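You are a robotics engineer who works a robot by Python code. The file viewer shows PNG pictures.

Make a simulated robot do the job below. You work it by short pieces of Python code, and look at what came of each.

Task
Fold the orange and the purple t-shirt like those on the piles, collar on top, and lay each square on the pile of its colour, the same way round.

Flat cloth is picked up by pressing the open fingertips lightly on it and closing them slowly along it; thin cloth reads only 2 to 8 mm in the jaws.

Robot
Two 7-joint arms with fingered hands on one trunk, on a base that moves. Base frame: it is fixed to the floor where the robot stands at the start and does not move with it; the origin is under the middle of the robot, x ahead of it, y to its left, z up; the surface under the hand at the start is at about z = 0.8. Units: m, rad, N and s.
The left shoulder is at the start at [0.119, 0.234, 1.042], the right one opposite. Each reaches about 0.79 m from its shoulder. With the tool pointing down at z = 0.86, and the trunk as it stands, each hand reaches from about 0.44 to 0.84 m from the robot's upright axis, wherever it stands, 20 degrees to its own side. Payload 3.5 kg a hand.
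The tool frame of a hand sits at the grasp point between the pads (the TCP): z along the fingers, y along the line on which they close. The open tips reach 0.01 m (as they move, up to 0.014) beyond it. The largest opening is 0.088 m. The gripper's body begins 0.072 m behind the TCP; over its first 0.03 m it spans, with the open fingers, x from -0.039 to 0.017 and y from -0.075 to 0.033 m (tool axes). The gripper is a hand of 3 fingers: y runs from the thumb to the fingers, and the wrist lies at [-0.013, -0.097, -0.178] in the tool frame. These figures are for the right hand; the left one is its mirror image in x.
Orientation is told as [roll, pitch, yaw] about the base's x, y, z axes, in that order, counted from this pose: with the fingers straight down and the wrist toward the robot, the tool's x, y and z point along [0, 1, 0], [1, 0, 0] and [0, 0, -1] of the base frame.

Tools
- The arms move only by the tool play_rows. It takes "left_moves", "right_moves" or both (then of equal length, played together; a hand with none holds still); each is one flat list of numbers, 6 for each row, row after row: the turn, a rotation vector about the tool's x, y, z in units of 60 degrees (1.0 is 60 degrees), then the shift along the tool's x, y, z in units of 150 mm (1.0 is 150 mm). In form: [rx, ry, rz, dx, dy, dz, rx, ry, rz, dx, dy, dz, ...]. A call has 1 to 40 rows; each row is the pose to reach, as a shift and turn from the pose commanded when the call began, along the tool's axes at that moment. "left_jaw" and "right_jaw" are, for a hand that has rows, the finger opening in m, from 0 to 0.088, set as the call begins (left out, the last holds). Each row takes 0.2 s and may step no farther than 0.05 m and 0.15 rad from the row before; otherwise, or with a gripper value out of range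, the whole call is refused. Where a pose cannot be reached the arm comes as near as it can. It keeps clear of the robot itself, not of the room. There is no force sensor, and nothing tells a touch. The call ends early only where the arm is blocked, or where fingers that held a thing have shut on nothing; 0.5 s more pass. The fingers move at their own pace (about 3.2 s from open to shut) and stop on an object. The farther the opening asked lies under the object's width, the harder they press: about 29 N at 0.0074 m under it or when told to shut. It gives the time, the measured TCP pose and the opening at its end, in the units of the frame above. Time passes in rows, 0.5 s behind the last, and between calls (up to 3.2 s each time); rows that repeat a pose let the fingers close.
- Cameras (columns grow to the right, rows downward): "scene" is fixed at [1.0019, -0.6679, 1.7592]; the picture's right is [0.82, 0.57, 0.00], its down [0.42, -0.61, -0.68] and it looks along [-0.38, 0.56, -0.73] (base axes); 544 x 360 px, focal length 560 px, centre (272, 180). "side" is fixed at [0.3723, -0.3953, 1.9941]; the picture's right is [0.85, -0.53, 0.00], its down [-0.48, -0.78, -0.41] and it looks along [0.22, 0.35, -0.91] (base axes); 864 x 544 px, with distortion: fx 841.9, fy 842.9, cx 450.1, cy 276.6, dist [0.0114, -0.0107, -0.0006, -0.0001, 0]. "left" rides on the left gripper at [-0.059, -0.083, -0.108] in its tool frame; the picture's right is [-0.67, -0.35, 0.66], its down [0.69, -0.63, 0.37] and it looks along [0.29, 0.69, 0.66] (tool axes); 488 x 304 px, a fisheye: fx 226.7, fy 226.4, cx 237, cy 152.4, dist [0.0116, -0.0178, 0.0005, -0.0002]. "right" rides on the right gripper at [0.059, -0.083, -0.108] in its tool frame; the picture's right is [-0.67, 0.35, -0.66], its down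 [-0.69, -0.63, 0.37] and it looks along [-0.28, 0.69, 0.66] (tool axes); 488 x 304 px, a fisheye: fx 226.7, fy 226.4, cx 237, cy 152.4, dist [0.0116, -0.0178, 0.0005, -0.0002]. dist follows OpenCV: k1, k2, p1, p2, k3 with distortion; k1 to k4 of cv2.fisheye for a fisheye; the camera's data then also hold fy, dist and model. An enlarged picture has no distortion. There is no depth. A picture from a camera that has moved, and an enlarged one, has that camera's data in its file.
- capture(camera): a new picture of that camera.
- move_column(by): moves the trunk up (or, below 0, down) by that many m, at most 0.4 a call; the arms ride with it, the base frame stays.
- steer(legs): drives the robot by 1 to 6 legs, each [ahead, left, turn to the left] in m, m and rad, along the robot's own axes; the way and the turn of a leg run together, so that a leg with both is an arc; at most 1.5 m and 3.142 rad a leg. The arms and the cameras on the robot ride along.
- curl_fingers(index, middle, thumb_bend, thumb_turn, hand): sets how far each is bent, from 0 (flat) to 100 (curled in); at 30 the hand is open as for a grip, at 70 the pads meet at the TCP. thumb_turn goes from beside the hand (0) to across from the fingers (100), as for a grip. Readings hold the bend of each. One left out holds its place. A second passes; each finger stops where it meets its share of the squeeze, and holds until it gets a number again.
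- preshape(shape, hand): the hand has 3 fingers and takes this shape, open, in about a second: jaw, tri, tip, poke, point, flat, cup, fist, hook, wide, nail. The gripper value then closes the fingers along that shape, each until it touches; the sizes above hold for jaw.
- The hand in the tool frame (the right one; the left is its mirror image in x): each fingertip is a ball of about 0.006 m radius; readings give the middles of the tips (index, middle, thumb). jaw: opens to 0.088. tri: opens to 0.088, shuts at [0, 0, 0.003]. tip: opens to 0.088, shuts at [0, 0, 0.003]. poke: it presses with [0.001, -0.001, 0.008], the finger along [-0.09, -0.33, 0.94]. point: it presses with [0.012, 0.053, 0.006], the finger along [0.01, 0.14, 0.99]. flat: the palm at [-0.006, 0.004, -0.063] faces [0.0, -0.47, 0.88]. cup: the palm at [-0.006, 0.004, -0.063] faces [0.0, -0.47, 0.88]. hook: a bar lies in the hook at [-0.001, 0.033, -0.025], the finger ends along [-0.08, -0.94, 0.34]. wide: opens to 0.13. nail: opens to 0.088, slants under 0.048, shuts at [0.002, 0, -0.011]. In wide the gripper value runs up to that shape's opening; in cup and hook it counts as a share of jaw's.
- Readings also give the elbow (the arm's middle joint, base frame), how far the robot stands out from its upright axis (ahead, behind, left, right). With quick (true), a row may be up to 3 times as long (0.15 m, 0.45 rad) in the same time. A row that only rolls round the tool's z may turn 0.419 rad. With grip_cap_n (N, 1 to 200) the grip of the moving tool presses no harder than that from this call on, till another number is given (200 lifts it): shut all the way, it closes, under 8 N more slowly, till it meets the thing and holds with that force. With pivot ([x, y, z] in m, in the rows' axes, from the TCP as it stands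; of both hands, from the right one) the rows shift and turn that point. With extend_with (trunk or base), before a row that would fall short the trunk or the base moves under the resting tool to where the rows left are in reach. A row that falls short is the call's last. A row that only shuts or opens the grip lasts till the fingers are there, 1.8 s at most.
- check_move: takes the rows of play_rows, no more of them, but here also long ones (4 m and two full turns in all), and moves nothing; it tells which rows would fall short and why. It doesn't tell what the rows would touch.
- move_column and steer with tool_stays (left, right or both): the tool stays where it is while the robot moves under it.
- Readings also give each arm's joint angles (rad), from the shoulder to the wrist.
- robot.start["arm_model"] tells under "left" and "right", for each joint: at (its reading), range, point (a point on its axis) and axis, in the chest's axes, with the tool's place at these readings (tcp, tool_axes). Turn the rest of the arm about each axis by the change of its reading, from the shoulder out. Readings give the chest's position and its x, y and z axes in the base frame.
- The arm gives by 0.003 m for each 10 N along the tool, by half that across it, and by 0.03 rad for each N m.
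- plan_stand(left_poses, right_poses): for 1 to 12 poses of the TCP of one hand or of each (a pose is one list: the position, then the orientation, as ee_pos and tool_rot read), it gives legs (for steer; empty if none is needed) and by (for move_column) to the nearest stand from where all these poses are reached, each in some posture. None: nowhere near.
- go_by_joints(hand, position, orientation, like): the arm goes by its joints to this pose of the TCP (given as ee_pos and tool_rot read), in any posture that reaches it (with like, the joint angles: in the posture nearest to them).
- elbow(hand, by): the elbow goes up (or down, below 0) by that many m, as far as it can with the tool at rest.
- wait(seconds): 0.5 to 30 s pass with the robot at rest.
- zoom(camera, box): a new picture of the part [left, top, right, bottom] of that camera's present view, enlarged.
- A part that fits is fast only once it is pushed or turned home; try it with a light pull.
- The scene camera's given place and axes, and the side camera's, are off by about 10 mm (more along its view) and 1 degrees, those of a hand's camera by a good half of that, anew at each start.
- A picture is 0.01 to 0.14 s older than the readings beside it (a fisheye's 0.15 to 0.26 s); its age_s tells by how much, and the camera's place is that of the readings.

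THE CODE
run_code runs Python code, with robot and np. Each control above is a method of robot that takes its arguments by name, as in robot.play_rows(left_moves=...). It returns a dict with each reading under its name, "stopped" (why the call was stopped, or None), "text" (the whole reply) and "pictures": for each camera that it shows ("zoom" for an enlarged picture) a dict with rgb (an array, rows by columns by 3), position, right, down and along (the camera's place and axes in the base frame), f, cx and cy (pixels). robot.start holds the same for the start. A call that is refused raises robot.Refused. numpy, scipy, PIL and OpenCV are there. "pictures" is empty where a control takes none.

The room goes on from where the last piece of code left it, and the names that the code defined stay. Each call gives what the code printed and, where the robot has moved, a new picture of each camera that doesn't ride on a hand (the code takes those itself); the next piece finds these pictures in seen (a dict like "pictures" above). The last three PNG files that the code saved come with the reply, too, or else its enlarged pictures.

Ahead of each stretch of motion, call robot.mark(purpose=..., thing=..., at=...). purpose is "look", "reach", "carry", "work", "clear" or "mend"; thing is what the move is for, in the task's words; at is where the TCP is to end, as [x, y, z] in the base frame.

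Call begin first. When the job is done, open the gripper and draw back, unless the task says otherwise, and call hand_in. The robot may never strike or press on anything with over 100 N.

Request:
begin()

```text
The code runs in /workdir/runs/start0.
clock: 0.0
left_ee_pos: [0.5015, 0.2499, 1.0772]
left_tool_rot: [0.0, 0.002, 0.0]
left_grip_width: 0.0877
left_shape: jaw
left_bend: [30.0, 30.0, 30.0, 97.0]
left_fingertips: [[-0.005, 0.0491, 0.0016], [0.0095, 0.0499, 0.003], [-0.0003, -0.0497, 0.0011]]
left_joint angles: [1.747, 1.497, -0.707, 2.047, 2.218, -2.063, 1.674]
left_elbow: [0.271, 0.482, 1.125]
right_ee_pos: [0.5607, -0.1527, 1.1091]
right_tool_rot: [0.0, 0.002, 0.0]
right_grip_width: 0.0877
right_shape: jaw
right_bend: [30.0, 30.0, 30.0, 97.0]
right_fingertips: [[0.0053, 0.0485, 0.002], [-0.0091, 0.0496, 0.0033], [-0.0001, -0.0496, 0.0008]]
right_joint angles: [2.374, 1.225, -1.44, 1.751, -2.087, 1.765, -2.63]
right_elbow: [0.31, -0.399, 1.214]
trunk travel left (down, up): [-0.123, 0.331]
robot x, y, heading: [-0.0014, -0.0002, 0.001]
stands out: [0.62, 0.24, 0.55, 0.47]
chest position: [0.0603, 0.0004, 1.0361]
chest axes: [[0.9575, -0.0001, -0.2886], [0.0, 1.0, -0.0004], [0.2886, 0.0004, 0.9575]]
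at 0 s; pictures: scene, side
```

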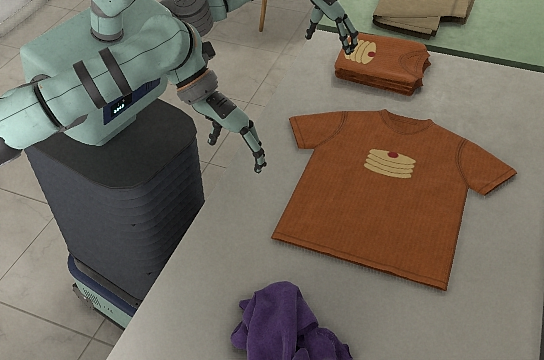

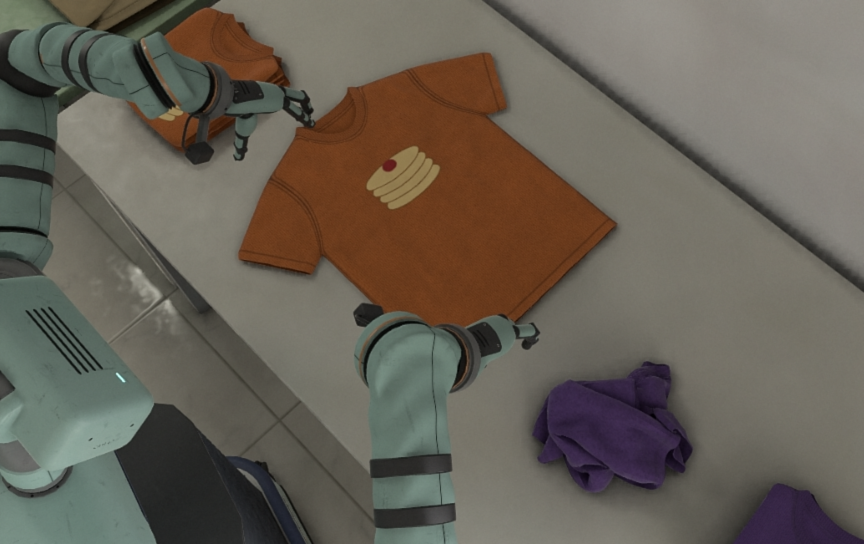

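```python
import numpy as np, cv2
from PIL import Image
print(robot.start.keys())
for k,v in robot.start['pictures'].items():
    print(k,{a:(b if a!='rgb' else b.shape) for a,b in v.items()})
print(robot.start['arm_model'])
z1=robot.zoom(camera='scene',box=[320,15,450,105])
z2=robot.zoom(camera='side',box=[110,0,320,160])
z3=robot.zoom(camera='side',box=[500,330,864,544])
```

```text
dict_keys(['stopped', 'text', 'clock', 'left_ee_pos', 'left_tool_rot', 'left_grip_width', 'left_shape', 'left_bend', 'left_fingertips', 'left_joint angles', 'left_elbow', 'right_ee_pos', 'right_tool_rot', 'right_grip_width', 'right_shape', 'right_bend', 'right_fingertips', 'right_joint angles', 'right_elbow', 'trunk travel left (down, up)', 'robot x, y, heading', 'stands out', 'chest position', 'chest axes', 'pictures', 'arm_model'])
scene {'position': array([ 1.0019, -0.6679,  1.7592]), 'right': array([0.8247, 0.5655, 0.    ]), 'down': array([ 0.4151, -0.6054, -0.6791]), 'along': array([-0.3841,  0.5601, -0.734 ]), 'f': 559.9, 'cx': 272.0, 'cy': 180.0, 'age_s': 0.037, 'rgb': (360, 544, 3)}
right {'position': array([ 0.4774, -0.0936,  1.2176]), 'right': array([ 0.3514, -0.6685,  0.6555]), 'down': array([-0.6295, -0.6869, -0.3631]), 'along': array([ 0.6929, -0.2851, -0.6622]), 'f': 226.7, 'cx': 237.0, 'cy': 152.4, 'fy': 226.4, 'dist': array([ 0.0116, -0.0178,  0.0005, -0.0002]), 'model': 'fisheye', 'age_s': 0.209, 'rgb': (304, 488, 3)}
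left {'position': array([0.4189, 0.191 , 1.185 ]), 'right': array([-0.3488, -0.6718, -0.6535]), 'down': array([-0.6319,  0.6836, -0.3654]), 'along': array([ 0.6922,  0.2854, -0.663 ]), 'f': 226.7, 'cx': 237.0, 'cy': 152.4, 'fy': 226.4, 'dist': array([ 0.0116, -0.0178,  0.0005, -0.0002]), 'model': 'fisheye', 'age_s': 0.187, 'rgb': (304, 488, 3)}
side {'position': array([ 0.3723, -0.3953,  1.9941]), 'right': array([ 0.8506, -0.5258,  0.    ]), 'down': array([-0.4794, -0.7757, -0.4104]), 'along': array([ 0.2158,  0.3491, -0.9119]), 'f': 841.9, 'cx': 450.1, 'cy': 276.6, 'fy': 842.9, 'dist': array([ 0.0114, -0.0107, -0.0006, -0.0001,  0.    ]), 'model': 'radial', 'age_s': 0.096, 'rgb': (544, 864, 3)}
{'left': {'at': [1.74707, 1.49749, -0.70686, 2.04727, 2.21814, -2.06263, 1.67429], 'range': [[-1.15192, 2.96706], [-0.40143, 2.56563], [-2.56563, 2.56563], [0.03491, 2.51327], [-2.86234, 2.86234], [-2.86234, 2.86234], [-3.00197, 3.00197]], 'point': [[0.0354, 0.1726, 0.0004], [0.0549, 0.233, 0.0228], [0.0872, 0.3117, 0.0534], [0.1758, 0.4813, 0.1463], [0.2134, 0.4219, 0.2115], [0.2608, 0.2615, 0.3106], [0.3052, 0.2615, 0.2782]], 'axis': [[0.0014, -0.9552, -0.2959], [-0.1793, -0.2913, 0.9397], [-0.3576, -0.8705, -0.3381], [0.8134, -0.1125, -0.5707], [-0.2436, 0.825, -0.5098], [-0.9115, 0.0889, -0.4016], [-0.8083, -0.0008, 0.5888]], 'slides': [False, False, False, False, False, False, False], 'tcp': [0.4052, 0.2489, 0.1687], 'tool_axes': [[-0.0008, 1.0, 0.0002], [0.9567, 0.0007, 0.2911], [0.2911, 0.0004, -0.9567]]}, 'right': {'at': [2.3733, 1.22505, -1.44025, 1.75022, -2.08672, 1.76383, -2.63039], 'range': [[-1.15192, 2.96706], [-0.40143, 2.56563], [-2.56563, 2.56563], [0.03491, 2.51327], [-2.86234, 2.86234], [-2.86234, 2.86234], [-3.00197, 3.00197]], 'point': [[0.0354, -0.1734, 0.0002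], [0.0492, -0.2307, 0.033], [0.0867, -0.2881, 0.0918], [0.1874, -0.4, 0.2421], [0.2357, -0.3349, 0.2934], [0.3083, -0.1665, 0.3582], [0.3527, -0.1665, 0.3257]], 'axis': [[-0.0011, -0.9555, 0.2951], [0.7219, -0.205, -0.6609], [0.4155, -0.6354, 0.6509], [-0.7878, 0.1063, 0.6067], [0.3733, 0.866, 0.3329], [0.1542, 0.7558, -0.6364], [0.808, 0.0009, -0.5891]], 'slides': [False, False, False, False, False, False, False], 'tcp': [0.4527, -0.1536, 0.2162], 'tool_axes': [[-0.0006, 1.0, 0.0008], [0.9568, 0.0003, 0.2908], [0.2908, 0.0009, -0.9568]]}}
at 0 s; pictures: 002_zoom.png, 003_zoom.png, 004_zoom.png
```

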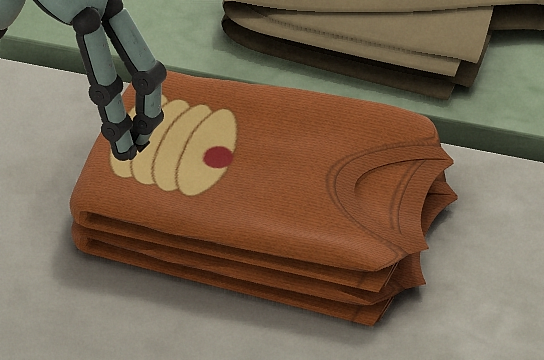

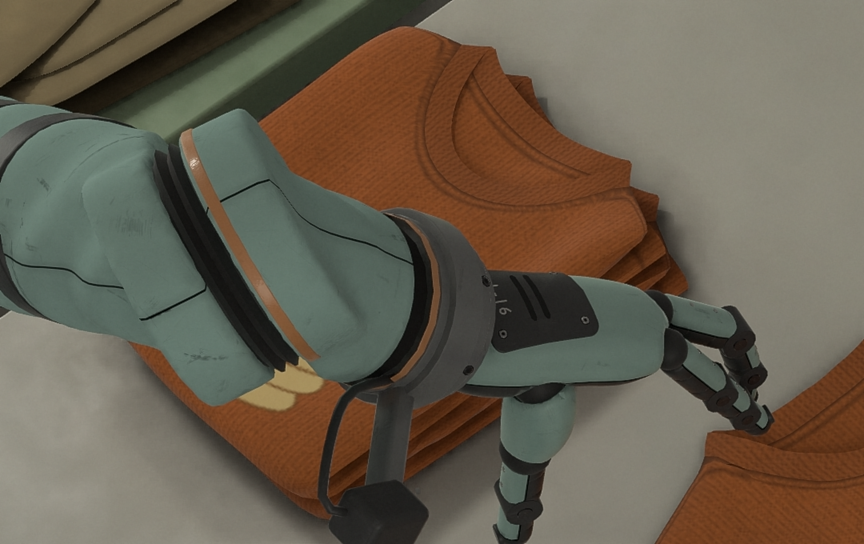

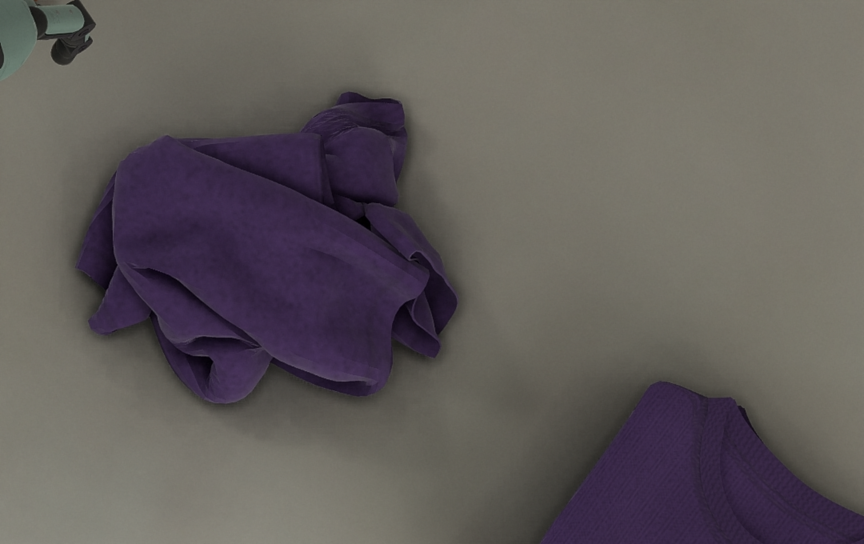

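```python
import os
def ray(p,u,v):
    x=(u-p['cx'])/p['f']; y=(v-p['cy'])/p.get('fy',p['f'])
    if 'dist' in p and p.get('model')=='fisheye':
        K=np.array([[p['f'],0,p['cx']],[0,p['fy'],p['cy']],[0,0,1.]])
        r=np.hypot(x,y); th=r
        k=p['dist']
        for _ in range(20):
            th=r/(1+k[0]*th**2+k[1]*th**4+k[2]*th**6+k[3]*th**8)
        s=np.sin(th)/max(r,1e-9)
        d=x*s*p['right']+y*s*p['down']+np.cos(th)*p['along']
        return d/np.linalg.norm(d)
    if 'dist' in p:
        K=np.array([[p['f'],0,p['cx']],[0,p['fy'],p['cy']],[0,0,1.]])
        x,y=cv2.undistortPoints(np.array([[[u,v]]],float),K,np.array(p['dist'],float))[0,0]
    d=x*p['right']+y*p['down']+p['along']
    return d/np.linalg.norm(d)
def hit(p,u,v,z=0.8):
    d=ray(p,u,v); t=(z-p['position'][2])/d[2]
    return p['position']+t*d
def proj(p,P):
    P=np.asarray(P,float); D=P-p['position']
    X=D@p['right'];Y=D@p['down'];Z=D@p['along']
    fy=p.get('fy',p['f'])
    if p.get('model')=='fisheye':
        r=np.hypot(X,Y); th=np.arctan2(r,Z);k=p['dist']
        td=th*(1+k[0]*th**2+k[1]*th**4+k[2]*th**6+k[3]*th**8)
        s=td/np.maximum(r,1e-9)
        u=p['cx']+p['f']*X*s; v=p['cy']+fy*Y*s
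        u=np.where(th>1.5,-1e4,u)
        return np.stack([u,v],-1)
    x=X/Z;y=Y/Z
    if 'dist' in p:
        k1,k2,p1,p2,k3=p['dist'];r2=x*x+y*y
        rad=1+k1*r2+k2*r2**2+k3*r2**3
        x,y=x*rad+2*p1*x*y+p2*(r2+2*x*x), y*rad+p1*(r2+2*y*y)+2*p2*x*y
    return np.stack([p['cx']+p['f']*x,p['cy']+fy*y],-1)
def tri(obs):
    A=np.zeros((3,3));b=np.zeros(3)
    for p,u,v in obs:
        d=ray(p,u,v);M=np.eye(3)-np.outer(d,d);A+=M;b+=M@p['position']
    P=np.linalg.solve(A,b)
    return P,[round(float(np.linalg.norm(np.cross(P-p['position'],ray(p,u,v)))),4) for p,u,v in obs]
def top(p,xr=(0.25,1.15),yr=(-0.9,0.8),z=0.8,res=0.0016,grid=0.1,gain=1.0):
    # picture: up = +x, left = +y
    xs=np.arange(xr[1],xr[0],-res); ys=np.arange(yr[1],yr[0],-res)
    X,Y=np.meshgrid(xs,ys,indexing='ij')
    uv=proj(p,np.stack([X,Y,np.full_like(X,z)],-1)).astype(np.float32)
    im=cv2.remap(p['rgb'],uv[...,0],uv[...,1],cv2.INTER_CUBIC)
    if gain!=1: im=np.clip(im.astype(float)*gain,0,255).astype(np.uint8)
    if grid:
        ov=im.copy()
        for x in np.arange(np.ceil(xr[0]/grid)*grid,xr[1],grid):
            r=int(round((xr[1]-x)/res)); cv2.line(ov,(0,r),(im.shape[1],r),(255,255,255),1); cv2.putText(im,f'{x:.2f}',(2,r-2),0,0.4,(255,255,0),1);cv2.putText(ov,f'{x:.2f}',(2,r-2),0,0.4,(255,255,0),1)
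        for y in np.arange(np.ceil(yr[0]/grid)*grid,yr[1],grid):
            c=int(round((yr[1]-y)/res)); cv2.line(ov,(c,0),(c,im.shape[0]),(255,255,255),1); cv2.putText(im,f'{y:.2f}',(c+2,12),0,0.4,(255,255,0),1);cv2.putText(ov,f'{y:.2f}',(c+2,12),0,0.4,(255,255,0),1)
        im=cv2.addWeighted(im,0.7,ov,0.3,0)
    return im
def save(im,name): Image.fromarray(im).save(name)
S0=robot.start['pictures']
L=robot.capture(camera='left')['pictures']['left'];R=robot.capture(camera='right')['pictures']['right']
save(cv2.resize(np.vstack([L['rgb'],R['rgb']]),None,fx=2,fy=2,interpolation=cv2.INTER_CUBIC),'hands.png')
save(top(S0['side']),'t_side.png');save(top(S0['scene']),'t_scene.png')
```

```text
at 0 s; pictures: hands.png, t_side.png, t_scene.png
```

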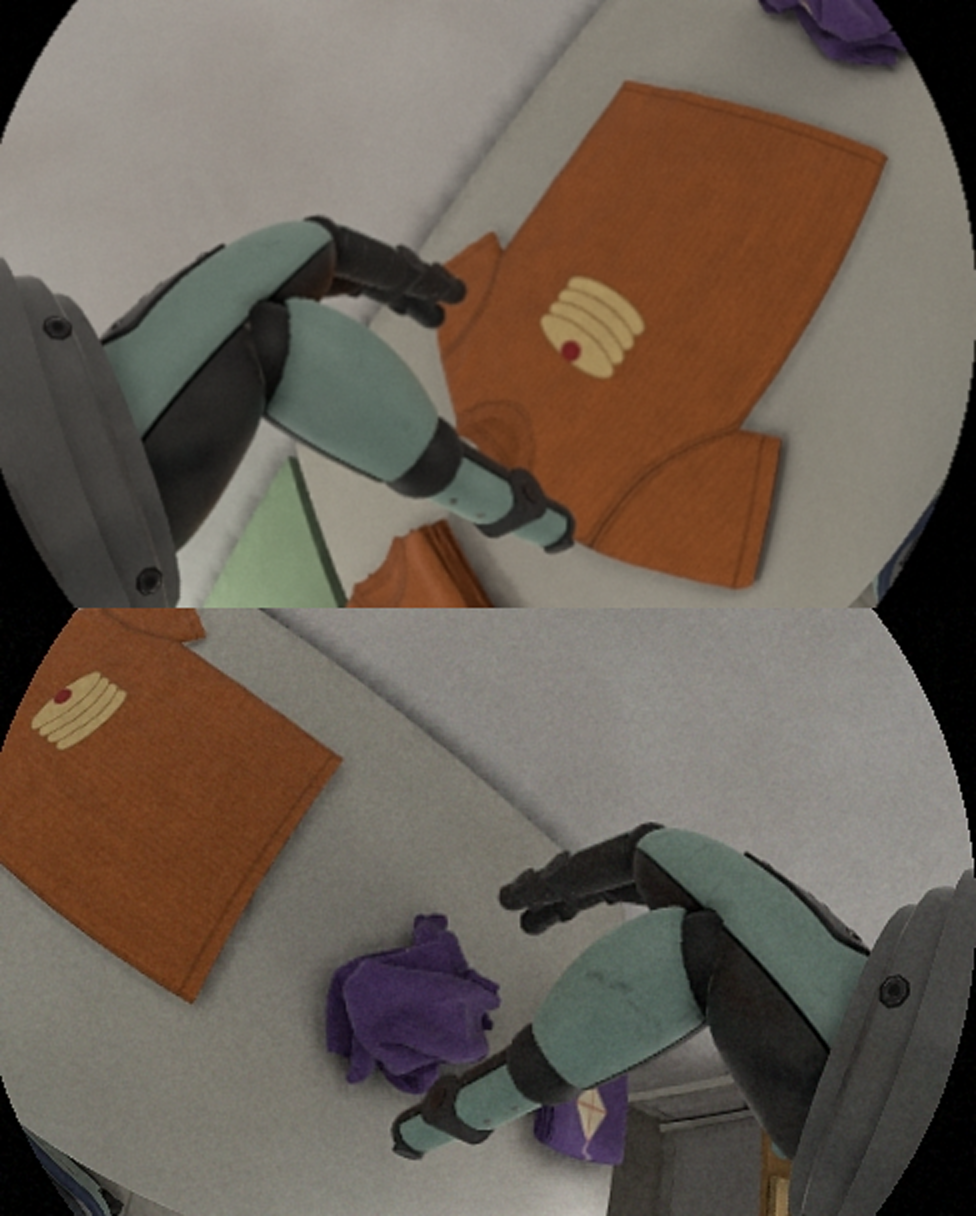

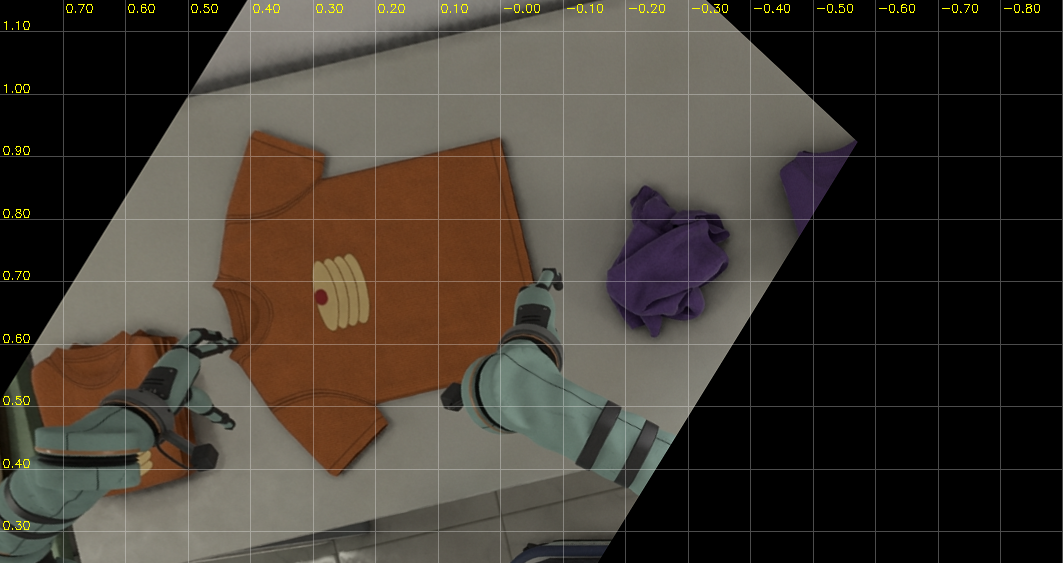

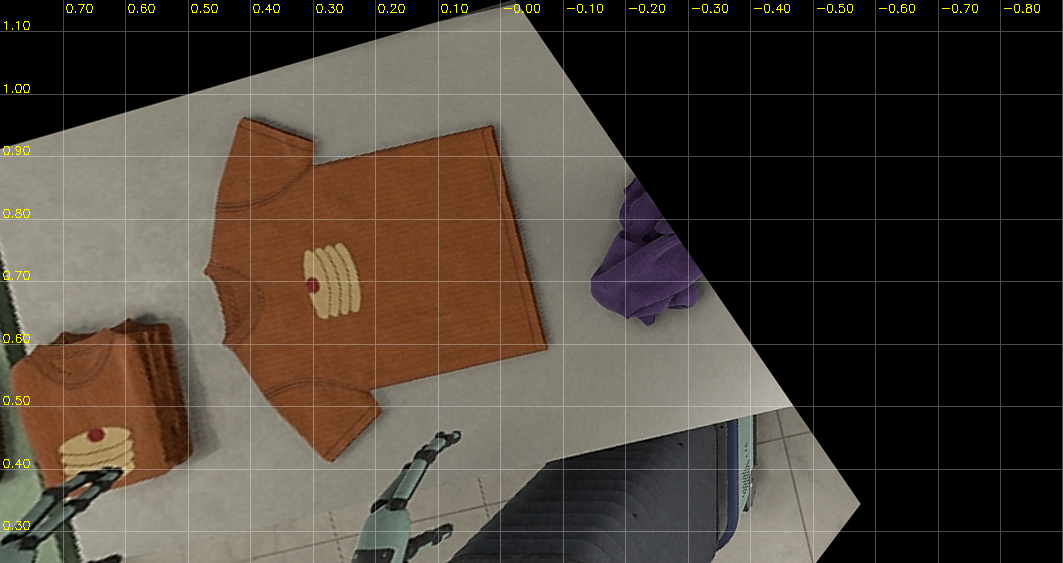

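```python
zp=robot.zoom(camera='right',box=[245,215,335,295])['pictures']['zoom']
zo=robot.zoom(camera='left',box=[150,225,270,304])['pictures']['zoom']
zc=robot.zoom(camera='right',box=[150,140,270,255])['pictures']['zoom']
print({a:(b if a!='rgb' else b.shape) for a,b in zp.items()})
```

```text
{'position': array([ 0.4774, -0.0936,  1.2176]), 'right': array([ 0.3514, -0.6685,  0.6555]), 'down': array([-0.6295, -0.6869, -0.3631]), 'along': array([ 0.6929, -0.2851, -0.6622]), 'f': 965.2, 'cx': -34.9, 'cy': -274.0, 'age_s': 0.209, 'rgb': (488, 488, 3)}
at 0 s; pictures: 007_zoom.png, 008_zoom.png, 009_zoom.png
```

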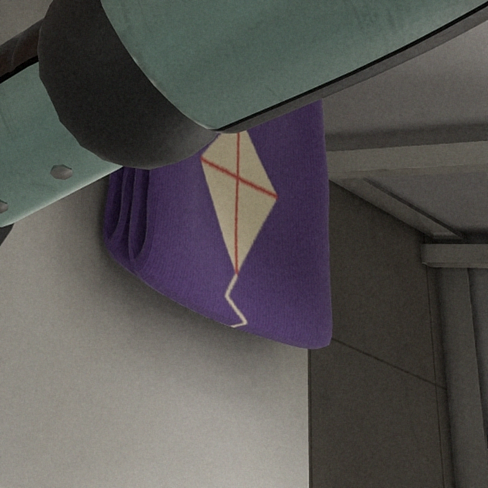

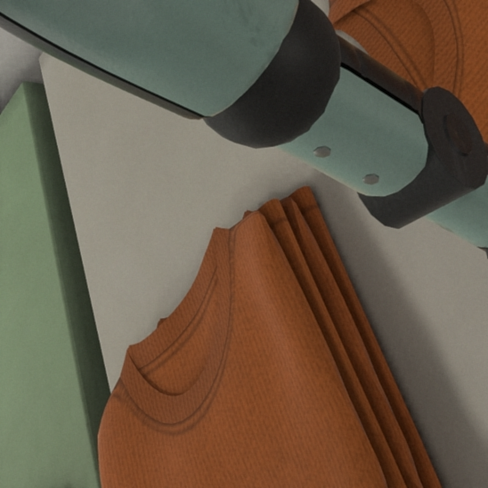

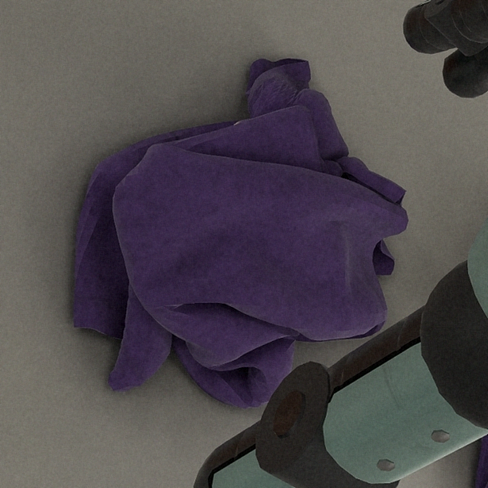

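```python
save(top(L),'t_L.png');save(top(R),'t_R.png')
```

```text
at 0 s; pictures: t_L.png, t_R.png
```

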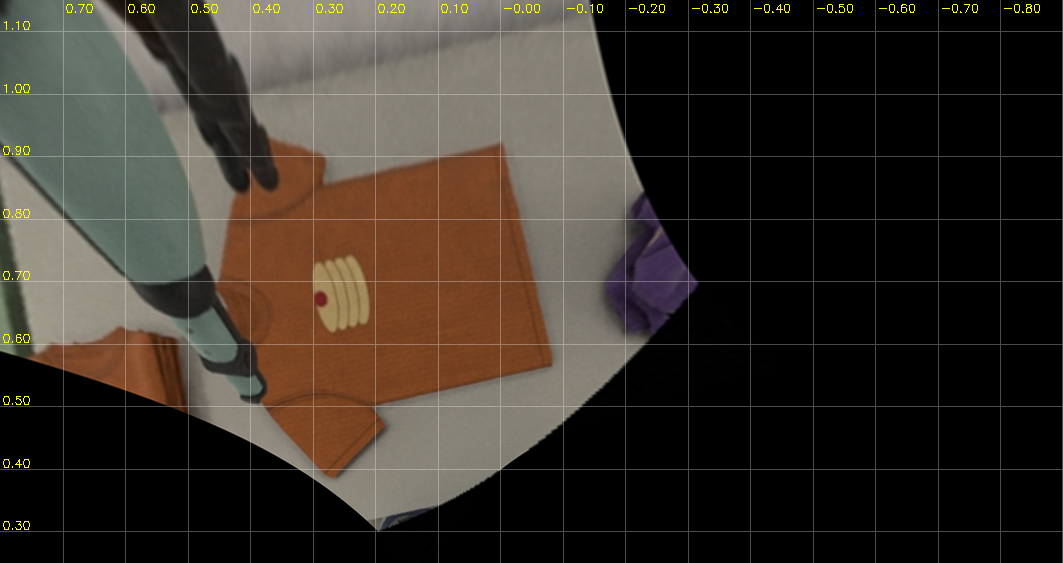

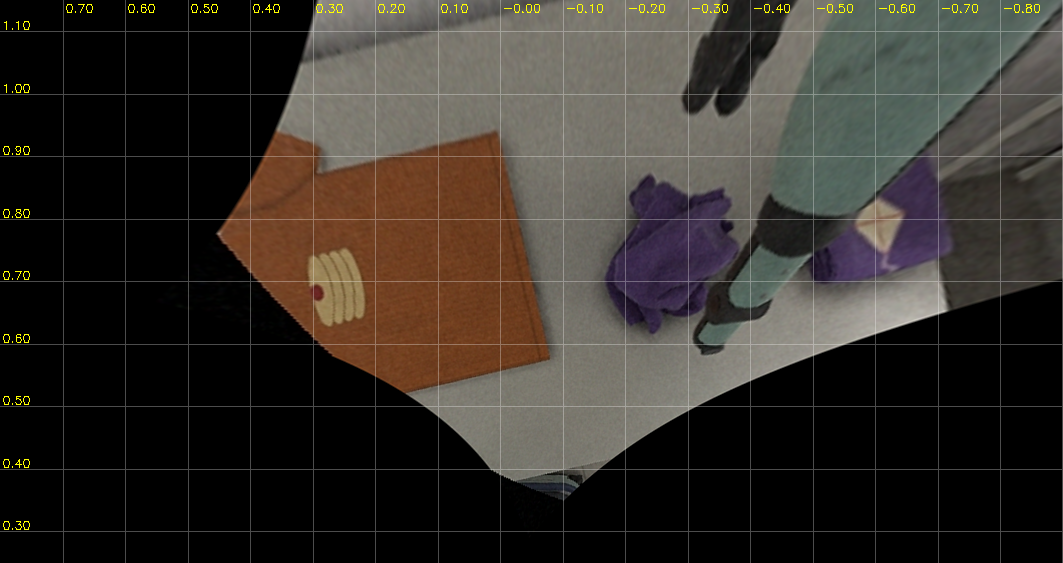

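```python
import time
from scipy.spatial.transform import Rotation as Rot
R0=np.array([[0,1,0],[1,0,0],[0,0,-1.]]).T
def Rtool(rpy): return Rot.from_euler('xyz',rpy).as_matrix()@R0
def rpy_of(M): return Rot.from_matrix(M@R0.T).as_euler('xyz')
def tips(st,h):
    return np.array(st[h+'_ee_pos'])+np.array(st[h+'_fingertips'])@Rtool(st[h+'_tool_rot']).T
st=robot.start
def Z(cam,box): return robot.zoom(camera=cam,box=[int(round(b)) for b in box])['pictures']['zoom']
ims=[]
zz={}
t0=time.time()
for cam in ['side','scene']:
    for h in ['left','right']:
        T=tips(st,h); uv=proj(S0[cam],T); c=uv.mean(0)
        W,H=(144,90) if cam=='side' else (100,66)
        c=np.clip(c,[W/2,H/2],[1e4,1e4])
        z=Z(cam,[c[0]-W/2,c[1]-H/2,c[0]+W/2,c[1]+H/2]); zz[cam,h]=z
        im=z['rgb'].copy()
        q=proj(z,T); print(cam,h,q.round(1),im.shape,z['f'])
        for a in q: cv2.circle(im,tuple(int(x) for x in a),3,(255,0,0),-1)
        ims.append(im)
print(time.time()-t0)
save(np.vstack(ims[:2]),'a.png');save(np.vstack(ims[2:]),'b.png')
```

```text
side left [[583.7 225.2]
 [556.9 180.2]
 [162.3 411. ]] (544, 864, 3) 5057.8
side right [[560.3 154.5]
 [607.3 215.6]
 [128.8 440.1]] (544, 864, 3) 5052.0
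scene left [[337.1 212.1]
 [356.9 198.3]
 [129.3 125.1]] (360, 544, 3) 3046.0
scene right [[370.2 210.4]
 [345.2 243. ]
 [105.8  92. ]] (360, 544, 3) 3046.0
1.4376826286315918
at 0 s; pictures: a.png, b.png
```

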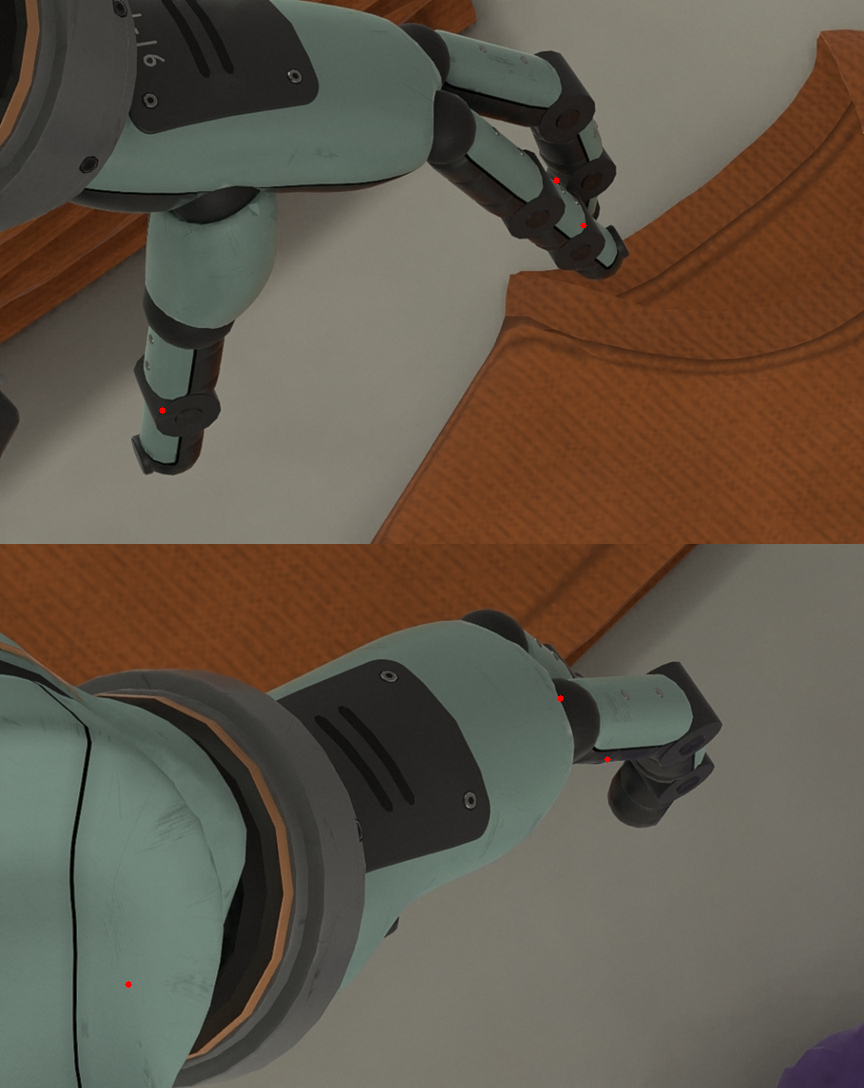

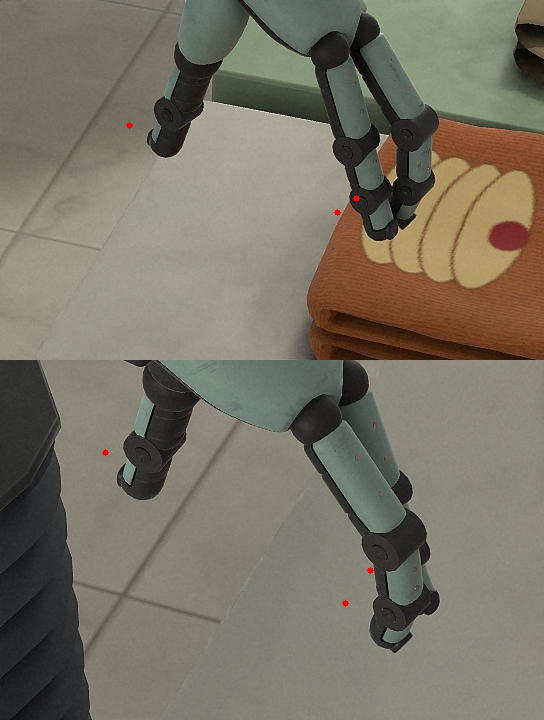

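```python
def zoom_at(cam,base,P,half=0.05):
    P=np.array(P,float)
    pts=np.array([P+[dx,dy,0] for dx in(-half,half) for dy in(-half,half)])
    uv=proj(base,pts); H,W=base['rgb'].shape[:2]
    lo=uv.min(0);hi=uv.max(0)
    lo=np.clip(lo,0,[W-8,H-8]);hi=np.clip(hi,lo+8,[W,H])
    return Z(cam,[lo[0],lo[1],hi[0],hi[1]])
base={'side':S0['side'],'scene':S0['scene'],'left':L,'right':R}
feats={'hemfar':(0.928,0.0),'hemnear':(0.57,-0.08),'cherry':(0.675,0.287),'armfar':(0.862,0.285),'slfarB':(0.902,0.282),'slfarT':(0.94,0.395),'slnearB':(0.472,0.183),'slnearT':(0.39,0.263),'neckfar':(0.692,0.46),'necknear':(0.58,0.432)}
off={'side':(0,0),'scene':(0.023,0.013),'left':(-0.004,0),'right':(0.01,0.005)}
FZ={};rows=[]
hw=0.035;res=0.0005
for cam in base:
    row=[]
    for f,(x,y) in feats.items():
        x+=off[cam][0];y+=off[cam][1]
        uv=proj(base[cam],[x,y,0.8]);H,W=base[cam]['rgb'].shape[:2]
        if not(5<uv[0]<W-5 and 5<uv[1]<H-5):
            row.append(np.zeros((140,140,3),np.uint8));continue
        z=zoom_at(cam,base[cam],[x,y,0.8],0.04)
        im=top(z,(x-hw,x+hw),(y-hw,y+hw),res=res,grid=0)[:140,:140]
        FZ[cam,f]=(z,x,y,im);row.append(im)
    rows.append(np.hstack(row))
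save(np.vstack(rows),'f.png')
```

```text
at 0 s; pictures: f.png
```

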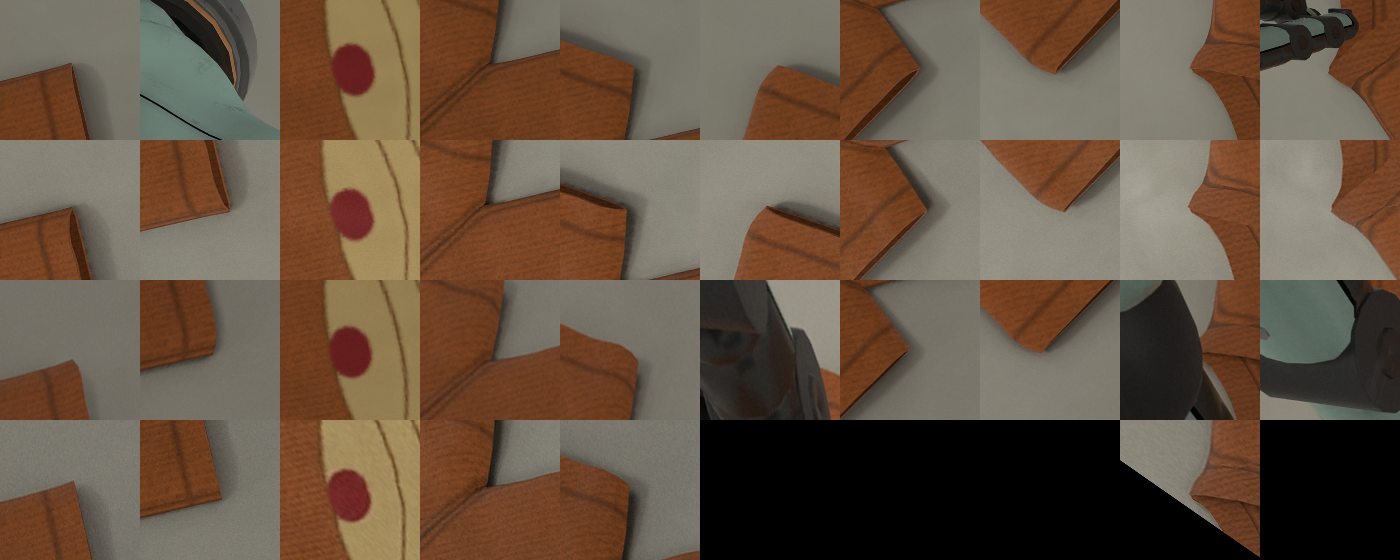

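```python
ims=[]
for h in ['left','right']:
    T=tips(st,h)
    for k,idx in enumerate([[0,1],[2]]):
        uv=proj(base[h],T[idx]).mean(0)
        z=Z(h,[uv[0]-30,uv[1]-30,uv[0]+30,min(uv[1]+30,304)]); zz[h,k]=z
        im=z['rgb'].copy();q=proj(z,T[idx]);print(h,k,q.round(1),im.shape,z['f'])
        for a,P in zip(q,T[idx]):
            r=z['f']*0.006/((P-z['position'])@z['along'])
            cv2.circle(im,tuple(int(x) for x in a),3,(255,0,0),-1);cv2.circle(im,tuple(int(x) for x in a),int(r),(255,0,0),1)
        c=np.zeros((488,488,3),np.uint8);c[:im.shape[0],:im.shape[1]]=im;ims.append(c)
save(np.vstack([np.hstack(ims[:2]),np.hstack(ims[2:])]),'a.png')
```

```text
left 0 [[292.1 191.2]
 [206.6 289.9]] (488, 488, 3) 1801.1
left 1 [[223.  214.9]] (488, 488, 3) 1326.8
right 0 [[194.8 196.6]
 [280.7 292.3]] (488, 488, 3) 1801.1
right 1 [[260.2 218.8]] (488, 488, 3) 1337.3
at 0 s; pictures: a.png
```

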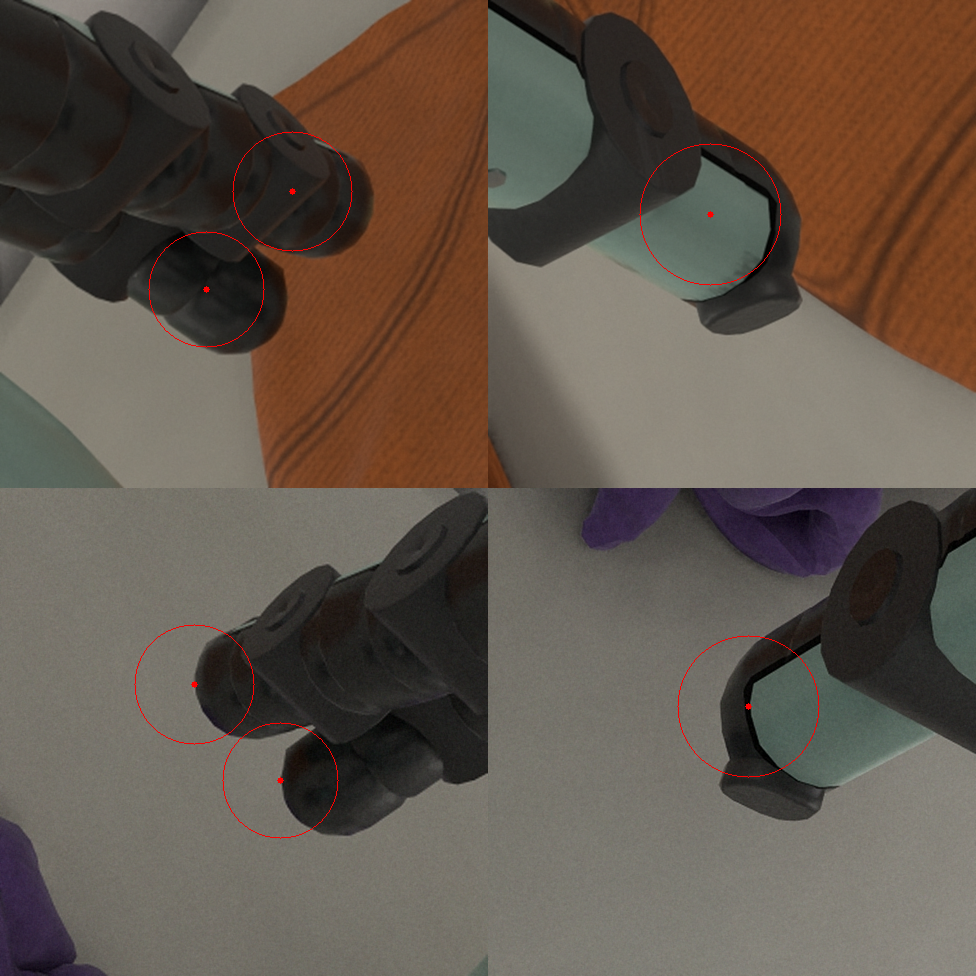

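```python
from scipy.optimize import least_squares
CAL={c:np.zeros(6) for c in base}
def corr(p,cam,v=None):
    v=CAL[cam] if v is None else v
    M=np.stack([p['right'],p['down'],p['along']],1)
    M2=M@Rot.from_rotvec(v[:3]).as_matrix()
    q=dict(p);q['right'],q['down'],q['along']=M2.T;q['position']=p['position']+M@v[3:]
    return q
tile={'side':{'hemfar':(72,64),'cherry':(72,69),'armfar':(69,64),'slfarB':(74,67),'slfarT':(79,65),'slnearB':(79,70),'slnearT':(76,73),'neckfar':(71,67),'necknear':(69,74)},
'scene':{'hemfar':(73,68),'hemnear':(91,70),'cherry':(72,74),'armfar':(66,65),'slfarB':(67,69),'slfarT':(68,66),'slnearB':(88,69),'slnearT':(85,72),'neckfar':(68,67),'necknear':(71,71)},
'left':{'hemfar':(73,80),'hemnear':(74,74),'cherry':(71,71),'armfar':(71,82),'slfarB':(77,79),'slnearB':(67,70),'slnearT':(63,72)},
'right':{'hemfar':(74,62),'hemnear':(81,79),'cherry':(69,75),'armfar':(68,66),'slfarB':(68,63),'neckfar':(71,77)}}
OBS=[] # cam, pic, uv, name or point, sigma(m)
for cam in tile:
    for f,(c,r) in tile[cam].items():
        z,x,y,_=FZ[cam,f]
        OBS.append((cam,z,proj(z,[x+hw-r*res,y+hw-c*res,0.8]),f,0.0006 if f=='cherry' else 0.0015))
TL,TR=tips(st,'left'),tips(st,'right')
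for cam,h,i,uv in [('side','left',0,(601,257)),('side','left',2,(170,451)),('side','right',1,(638,258)),('scene','left',0,(379,225)),('scene','left',1,(400,213)),('scene','left',2,(165,142)),('scene','right',0,(423,242)),('scene','right',1,(386,274)),('scene','right',2,(135,124))]:
    OBS.append((cam,zz[cam,h],np.array(uv,float),tips(st,h)[i],0.0015))
for h,k,i,uv in [('left',0,0,(317,200)),('left',0,1,(232,297)),('left',1,2,(250,238)),('right',0,0,(251,195)),('right',0,1,(336,292)),('right',1,2,(295,230))]:
    OBS.append((h,zz[h,k],np.array(uv,float),tips(st,h)[i],0.0008))
cams=list(base)
PT={f:np.array([x,y,0.804]) for f,(x,y) in feats.items()}
def solve():
    names=list(PT)
    def fun(v):
        C={c:v[6*i:6*i+6] for i,c in enumerate(cams)}
        P={n:v[25+3*i:28+3*i] for i,n in enumerate(names)};zs=v[24]
        r=[]
        for cam,p,uv,f,s in OBS:
            q=corr(p,cam,C[cam]);X=P[f] if isinstance(f,str) else f
            d=(X-q['position'])@q['along']
            r+=list((proj(q,X)-uv)/q['f']*d/s)
        for c in cams:
            k=1 if c in('side','scene') else 0.55
            r+=list(C[c][:3]/(0.012*k))+list(C[c][3:]/(np.array([0.007,0.007,0.012])*k))
        for n in names:
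            if n in feats: r.append((P[n][2]-zs-(0.003 if n=='cherry' else 0))/0.0015)
        return np.array(r)
    v0=np.concatenate([CAL[c] for c in cams]+[[0.804]]+[PT[n] for n in names])
    s=least_squares(fun,v0,loss='soft_l1',f_scale=2)
    cov=np.linalg.inv(s.jac.T@s.jac)
    for i,c in enumerate(cams): CAL[c]=s.x[6*i:6*i+6];print(c,CAL[c].round(4))
    for i,n in enumerate(names): PT[n]=s.x[25+3*i:28+3*i]
    print('zs',s.x[24],np.sqrt(cov[24,24]),'rms',np.sqrt(np.mean(s.fun**2)),np.abs(s.fun).max())
solve()
for n in PT: print(n,PT[n].round(4))
```

```text
side [-0.0016 -0.0039  0.0053 -0.0009 -0.0088  0.0091]
scene [ 0.0074 -0.013   0.0126 -0.0018 -0.0026  0.0176]
left [-0.0015 -0.0147 -0.0017 -0.0003 -0.0012  0.0009]
right [-0.0034 -0.0145  0.0001 -0.0024 -0.0005  0.002 ]
zs 0.8026215355266206 0.002186559129505218 rms 0.5337989939053486 2.2252571220097592
hemfar [0.9257 0.006  0.8033]
hemnear [ 0.5697 -0.0757  0.8026]
cherry [0.6736 0.2909 0.8054]
armfar [0.8622 0.2913 0.8019]
slfarB [0.9002 0.2856 0.8034]
slfarT [0.939  0.3952 0.8029]
slnearB [0.4725 0.1876 0.8025]
slnearT [0.3894 0.2688 0.8028]
neckfar [0.6922 0.4665 0.8021]
necknear [0.5789 0.4397 0.8022]
at 0 s; pictures: none, as the robot has not moved
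```

```python
def ZC(cam,box): return corr(Z(cam,box),cam)
def cap(cam): return corr(robot.capture(camera=cam)['pictures'][cam],cam)
TH=np.radians(12.8)
def T2B(p):
    p=np.asarray(p,float);c,s=np.cos(TH),np.sin(TH)
    q=p.copy();q[...,0]=c*p[...,0]-s*p[...,1];q[...,1]=s*p[...,0]+c*p[...,1];return q
def B2T(p):
    p=np.asarray(p,float);c,s=np.cos(TH),np.sin(TH)
    q=p.copy();q[...,0]=c*p[...,0]+s*p[...,1];q[...,1]=-s*p[...,0]+c*p[...,1];return q
def topT(ps,ur=(0.3,1.15),wr=(-0.9,0.7),z=0.803,res=0.0013,grid=0.1,gain=1.0,marks=()):
    if isinstance(ps,dict): ps=[ps]
    xs=np.arange(ur[1],ur[0],-res); ys=np.arange(wr[1],wr[0],-res)
    X,Y=np.meshgrid(xs,ys,indexing='ij');P=T2B(np.stack([X,Y,np.full_like(X,z)],-1))
    im=np.zeros(X.shape+(3,),np.uint8)
    for p in ps:
        uv=proj(p,P).astype(np.float32);H,W=p['rgb'].shape[:2]
        m=(uv[...,0]>=1)&(uv[...,0]<W-2)&(uv[...,1]>=1)&(uv[...,1]<H-2)&((P-p['position'])@p['along']>0)
        src=p['rgb']
        sc=np.median(np.hypot(*np.diff(uv,axis=1)[m[:,1:]].T)) if m[:,1:].any() else 1
        if sc>1.3: src=cv2.GaussianBlur(src,(0,0),0.4*sc)
        a=cv2.remap(src,uv[...,0],uv[...,1],cv2.INTER_CUBIC);im[m]=a[m]
    if gain!=1: im=(255*(im/255.)**(1/gain)).astype(np.uint8)
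    if grid:
        ov=im.copy()
        for x in np.arange(np.ceil(ur[0]/grid)*grid,ur[1],grid):
            r=int(round((ur[1]-x)/res)); cv2.line(ov,(0,r),(im.shape[1],r),(255,255,255),1)
            for I in(im,ov): cv2.putText(I,f'{x:.2f}',(2,r-2),0,0.4,(255,255,0),1)
        for y in np.arange(np.ceil(wr[0]/grid)*grid,wr[1],grid):
            c=int(round((wr[1]-y)/res)); cv2.line(ov,(c,0),(c,im.shape[0]),(255,255,255),1)
            for I in(im,ov): cv2.putText(I,f'{y:.2f}',(c+2,12),0,0.4,(255,255,0),1)
        im=cv2.addWeighted(im,0.75,ov,0.25,0)
    for m in marks: cv2.circle(im,(int((wr[1]-m[1])/res),int((ur[1]-m[0])/res)),3,(0,255,255),-1)
    return im
def mosaic(cam,n=2):
    H,W=base[cam]['rgb'].shape[:2];out=[]
    for i in range(n):
        for j in range(n):
            out.append(ZC(cam,[max(0,j*W/n-4),max(0,i*H/n-4),min(W,(j+1)*W/n+4),min(H,(i+1)*H/n+4)]))
    return out
Ms=mosaic('side');Mc=mosaic('scene',3)
save(topT(Ms),'t_side.png');save(topT(Mc),'t_scene.png');save(topT(corr(R,'right'),wr=(-1.0,0.6)),'t_R.png')
for n in PT: print(n,B2T(PT[n]).round(4))
```

```text
hemfar [ 0.904  -0.1992  0.8033]
hemnear [ 0.5388 -0.2     0.8026]
cherry [0.7213 0.1345 0.8054]
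armfar [0.9053 0.093  0.8019]
slfarB [0.9411 0.079  0.8034]
slfarT [1.0032 0.1773 0.8029]
slnearB [0.5023 0.0782 0.8025]
slnearT [0.4393 0.1758 0.8028]
neckfar [0.7784 0.3016 0.8021]
necknear [0.6619 0.3006 0.8022]
at 0 s; pictures: t_side.png, t_scene.png, t_R.png
```

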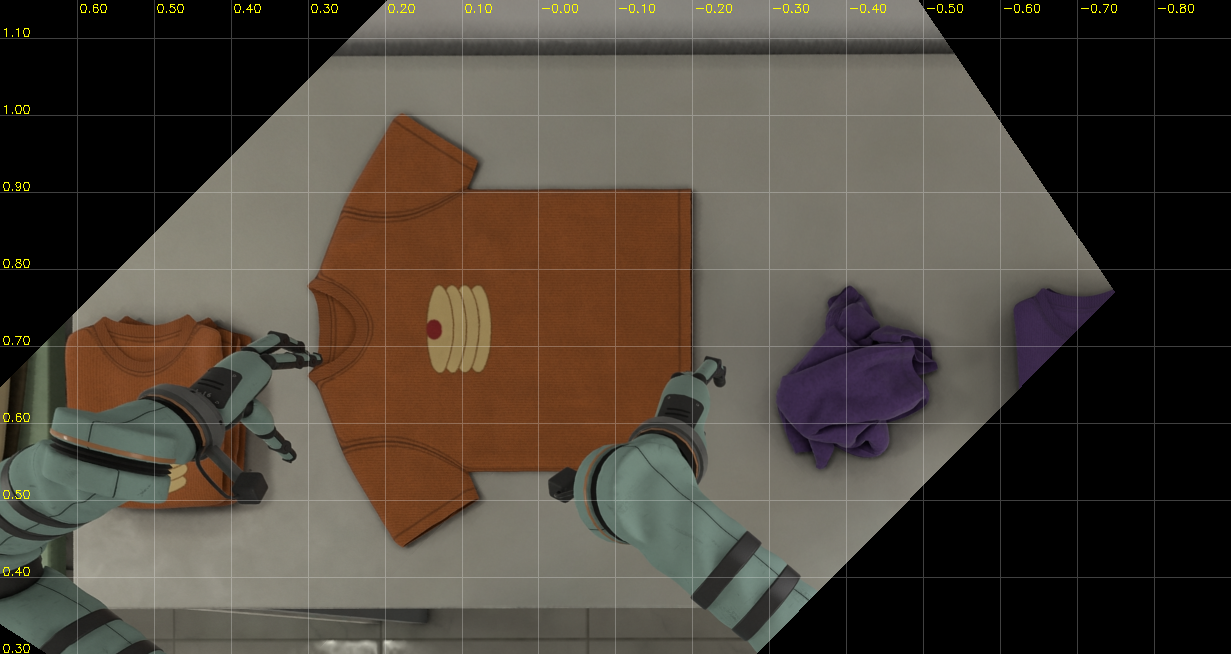

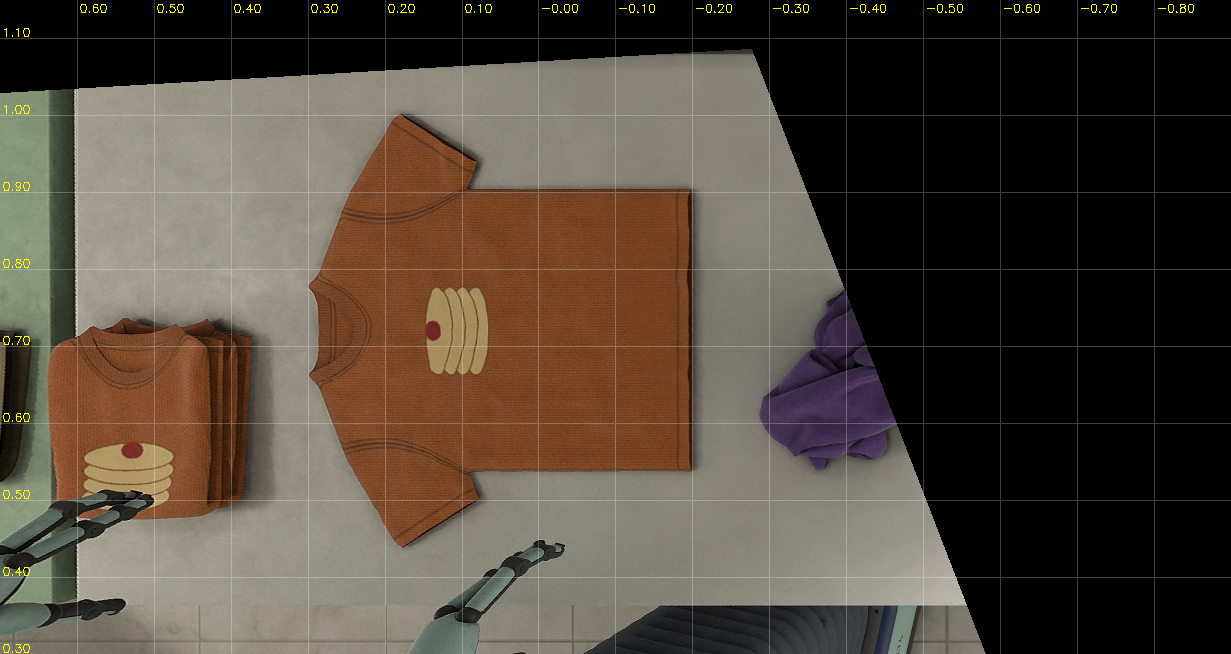

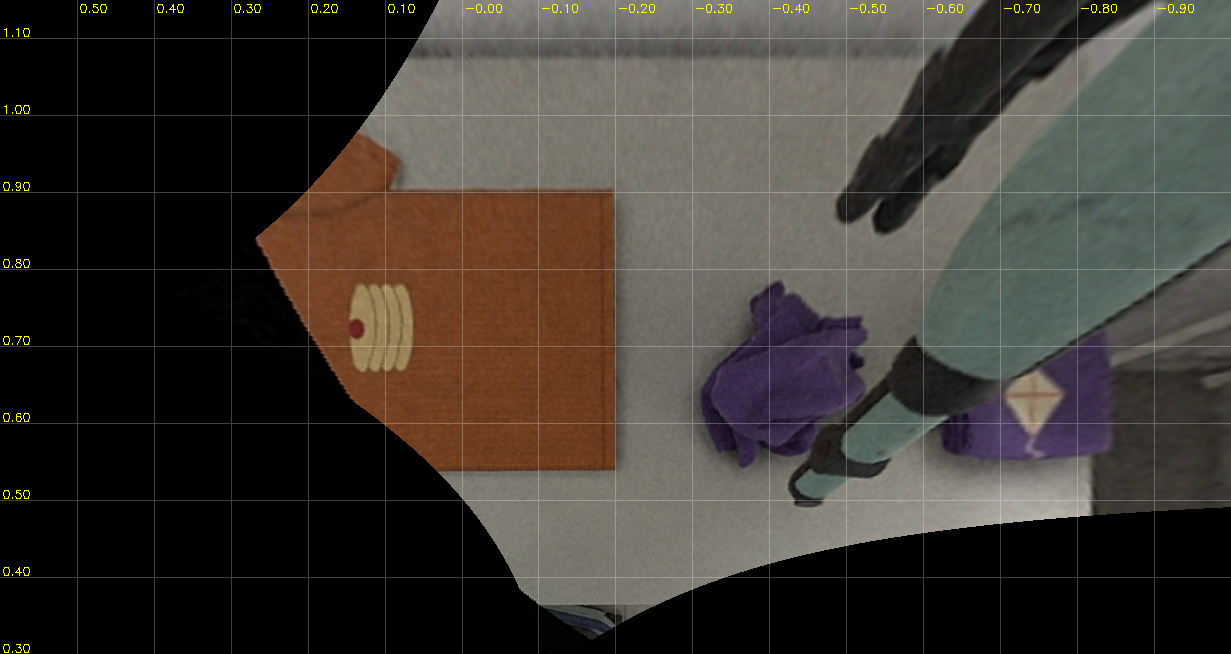

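```python
a=ZC('scene',[325,20,445,100]);b=ZC('side',[110,0,320,160])
ims=[np.hstack([topT(p,(0.44,0.78),(0.32,0.64),z=z,res=0.0008,grid=0.05) for z in(0.845,0.853,0.861)]) for p in(a,b)]
save(np.vstack(ims),'a.png')
c=ZC('scene',[0,60,260,360]);save(c['rgb'],'b.png')
d=ZC('side',[0,250,420,544]);save(d['rgb'],'c.png')
```

```text
at 0 s; pictures: a.png, b.png, c.png
```

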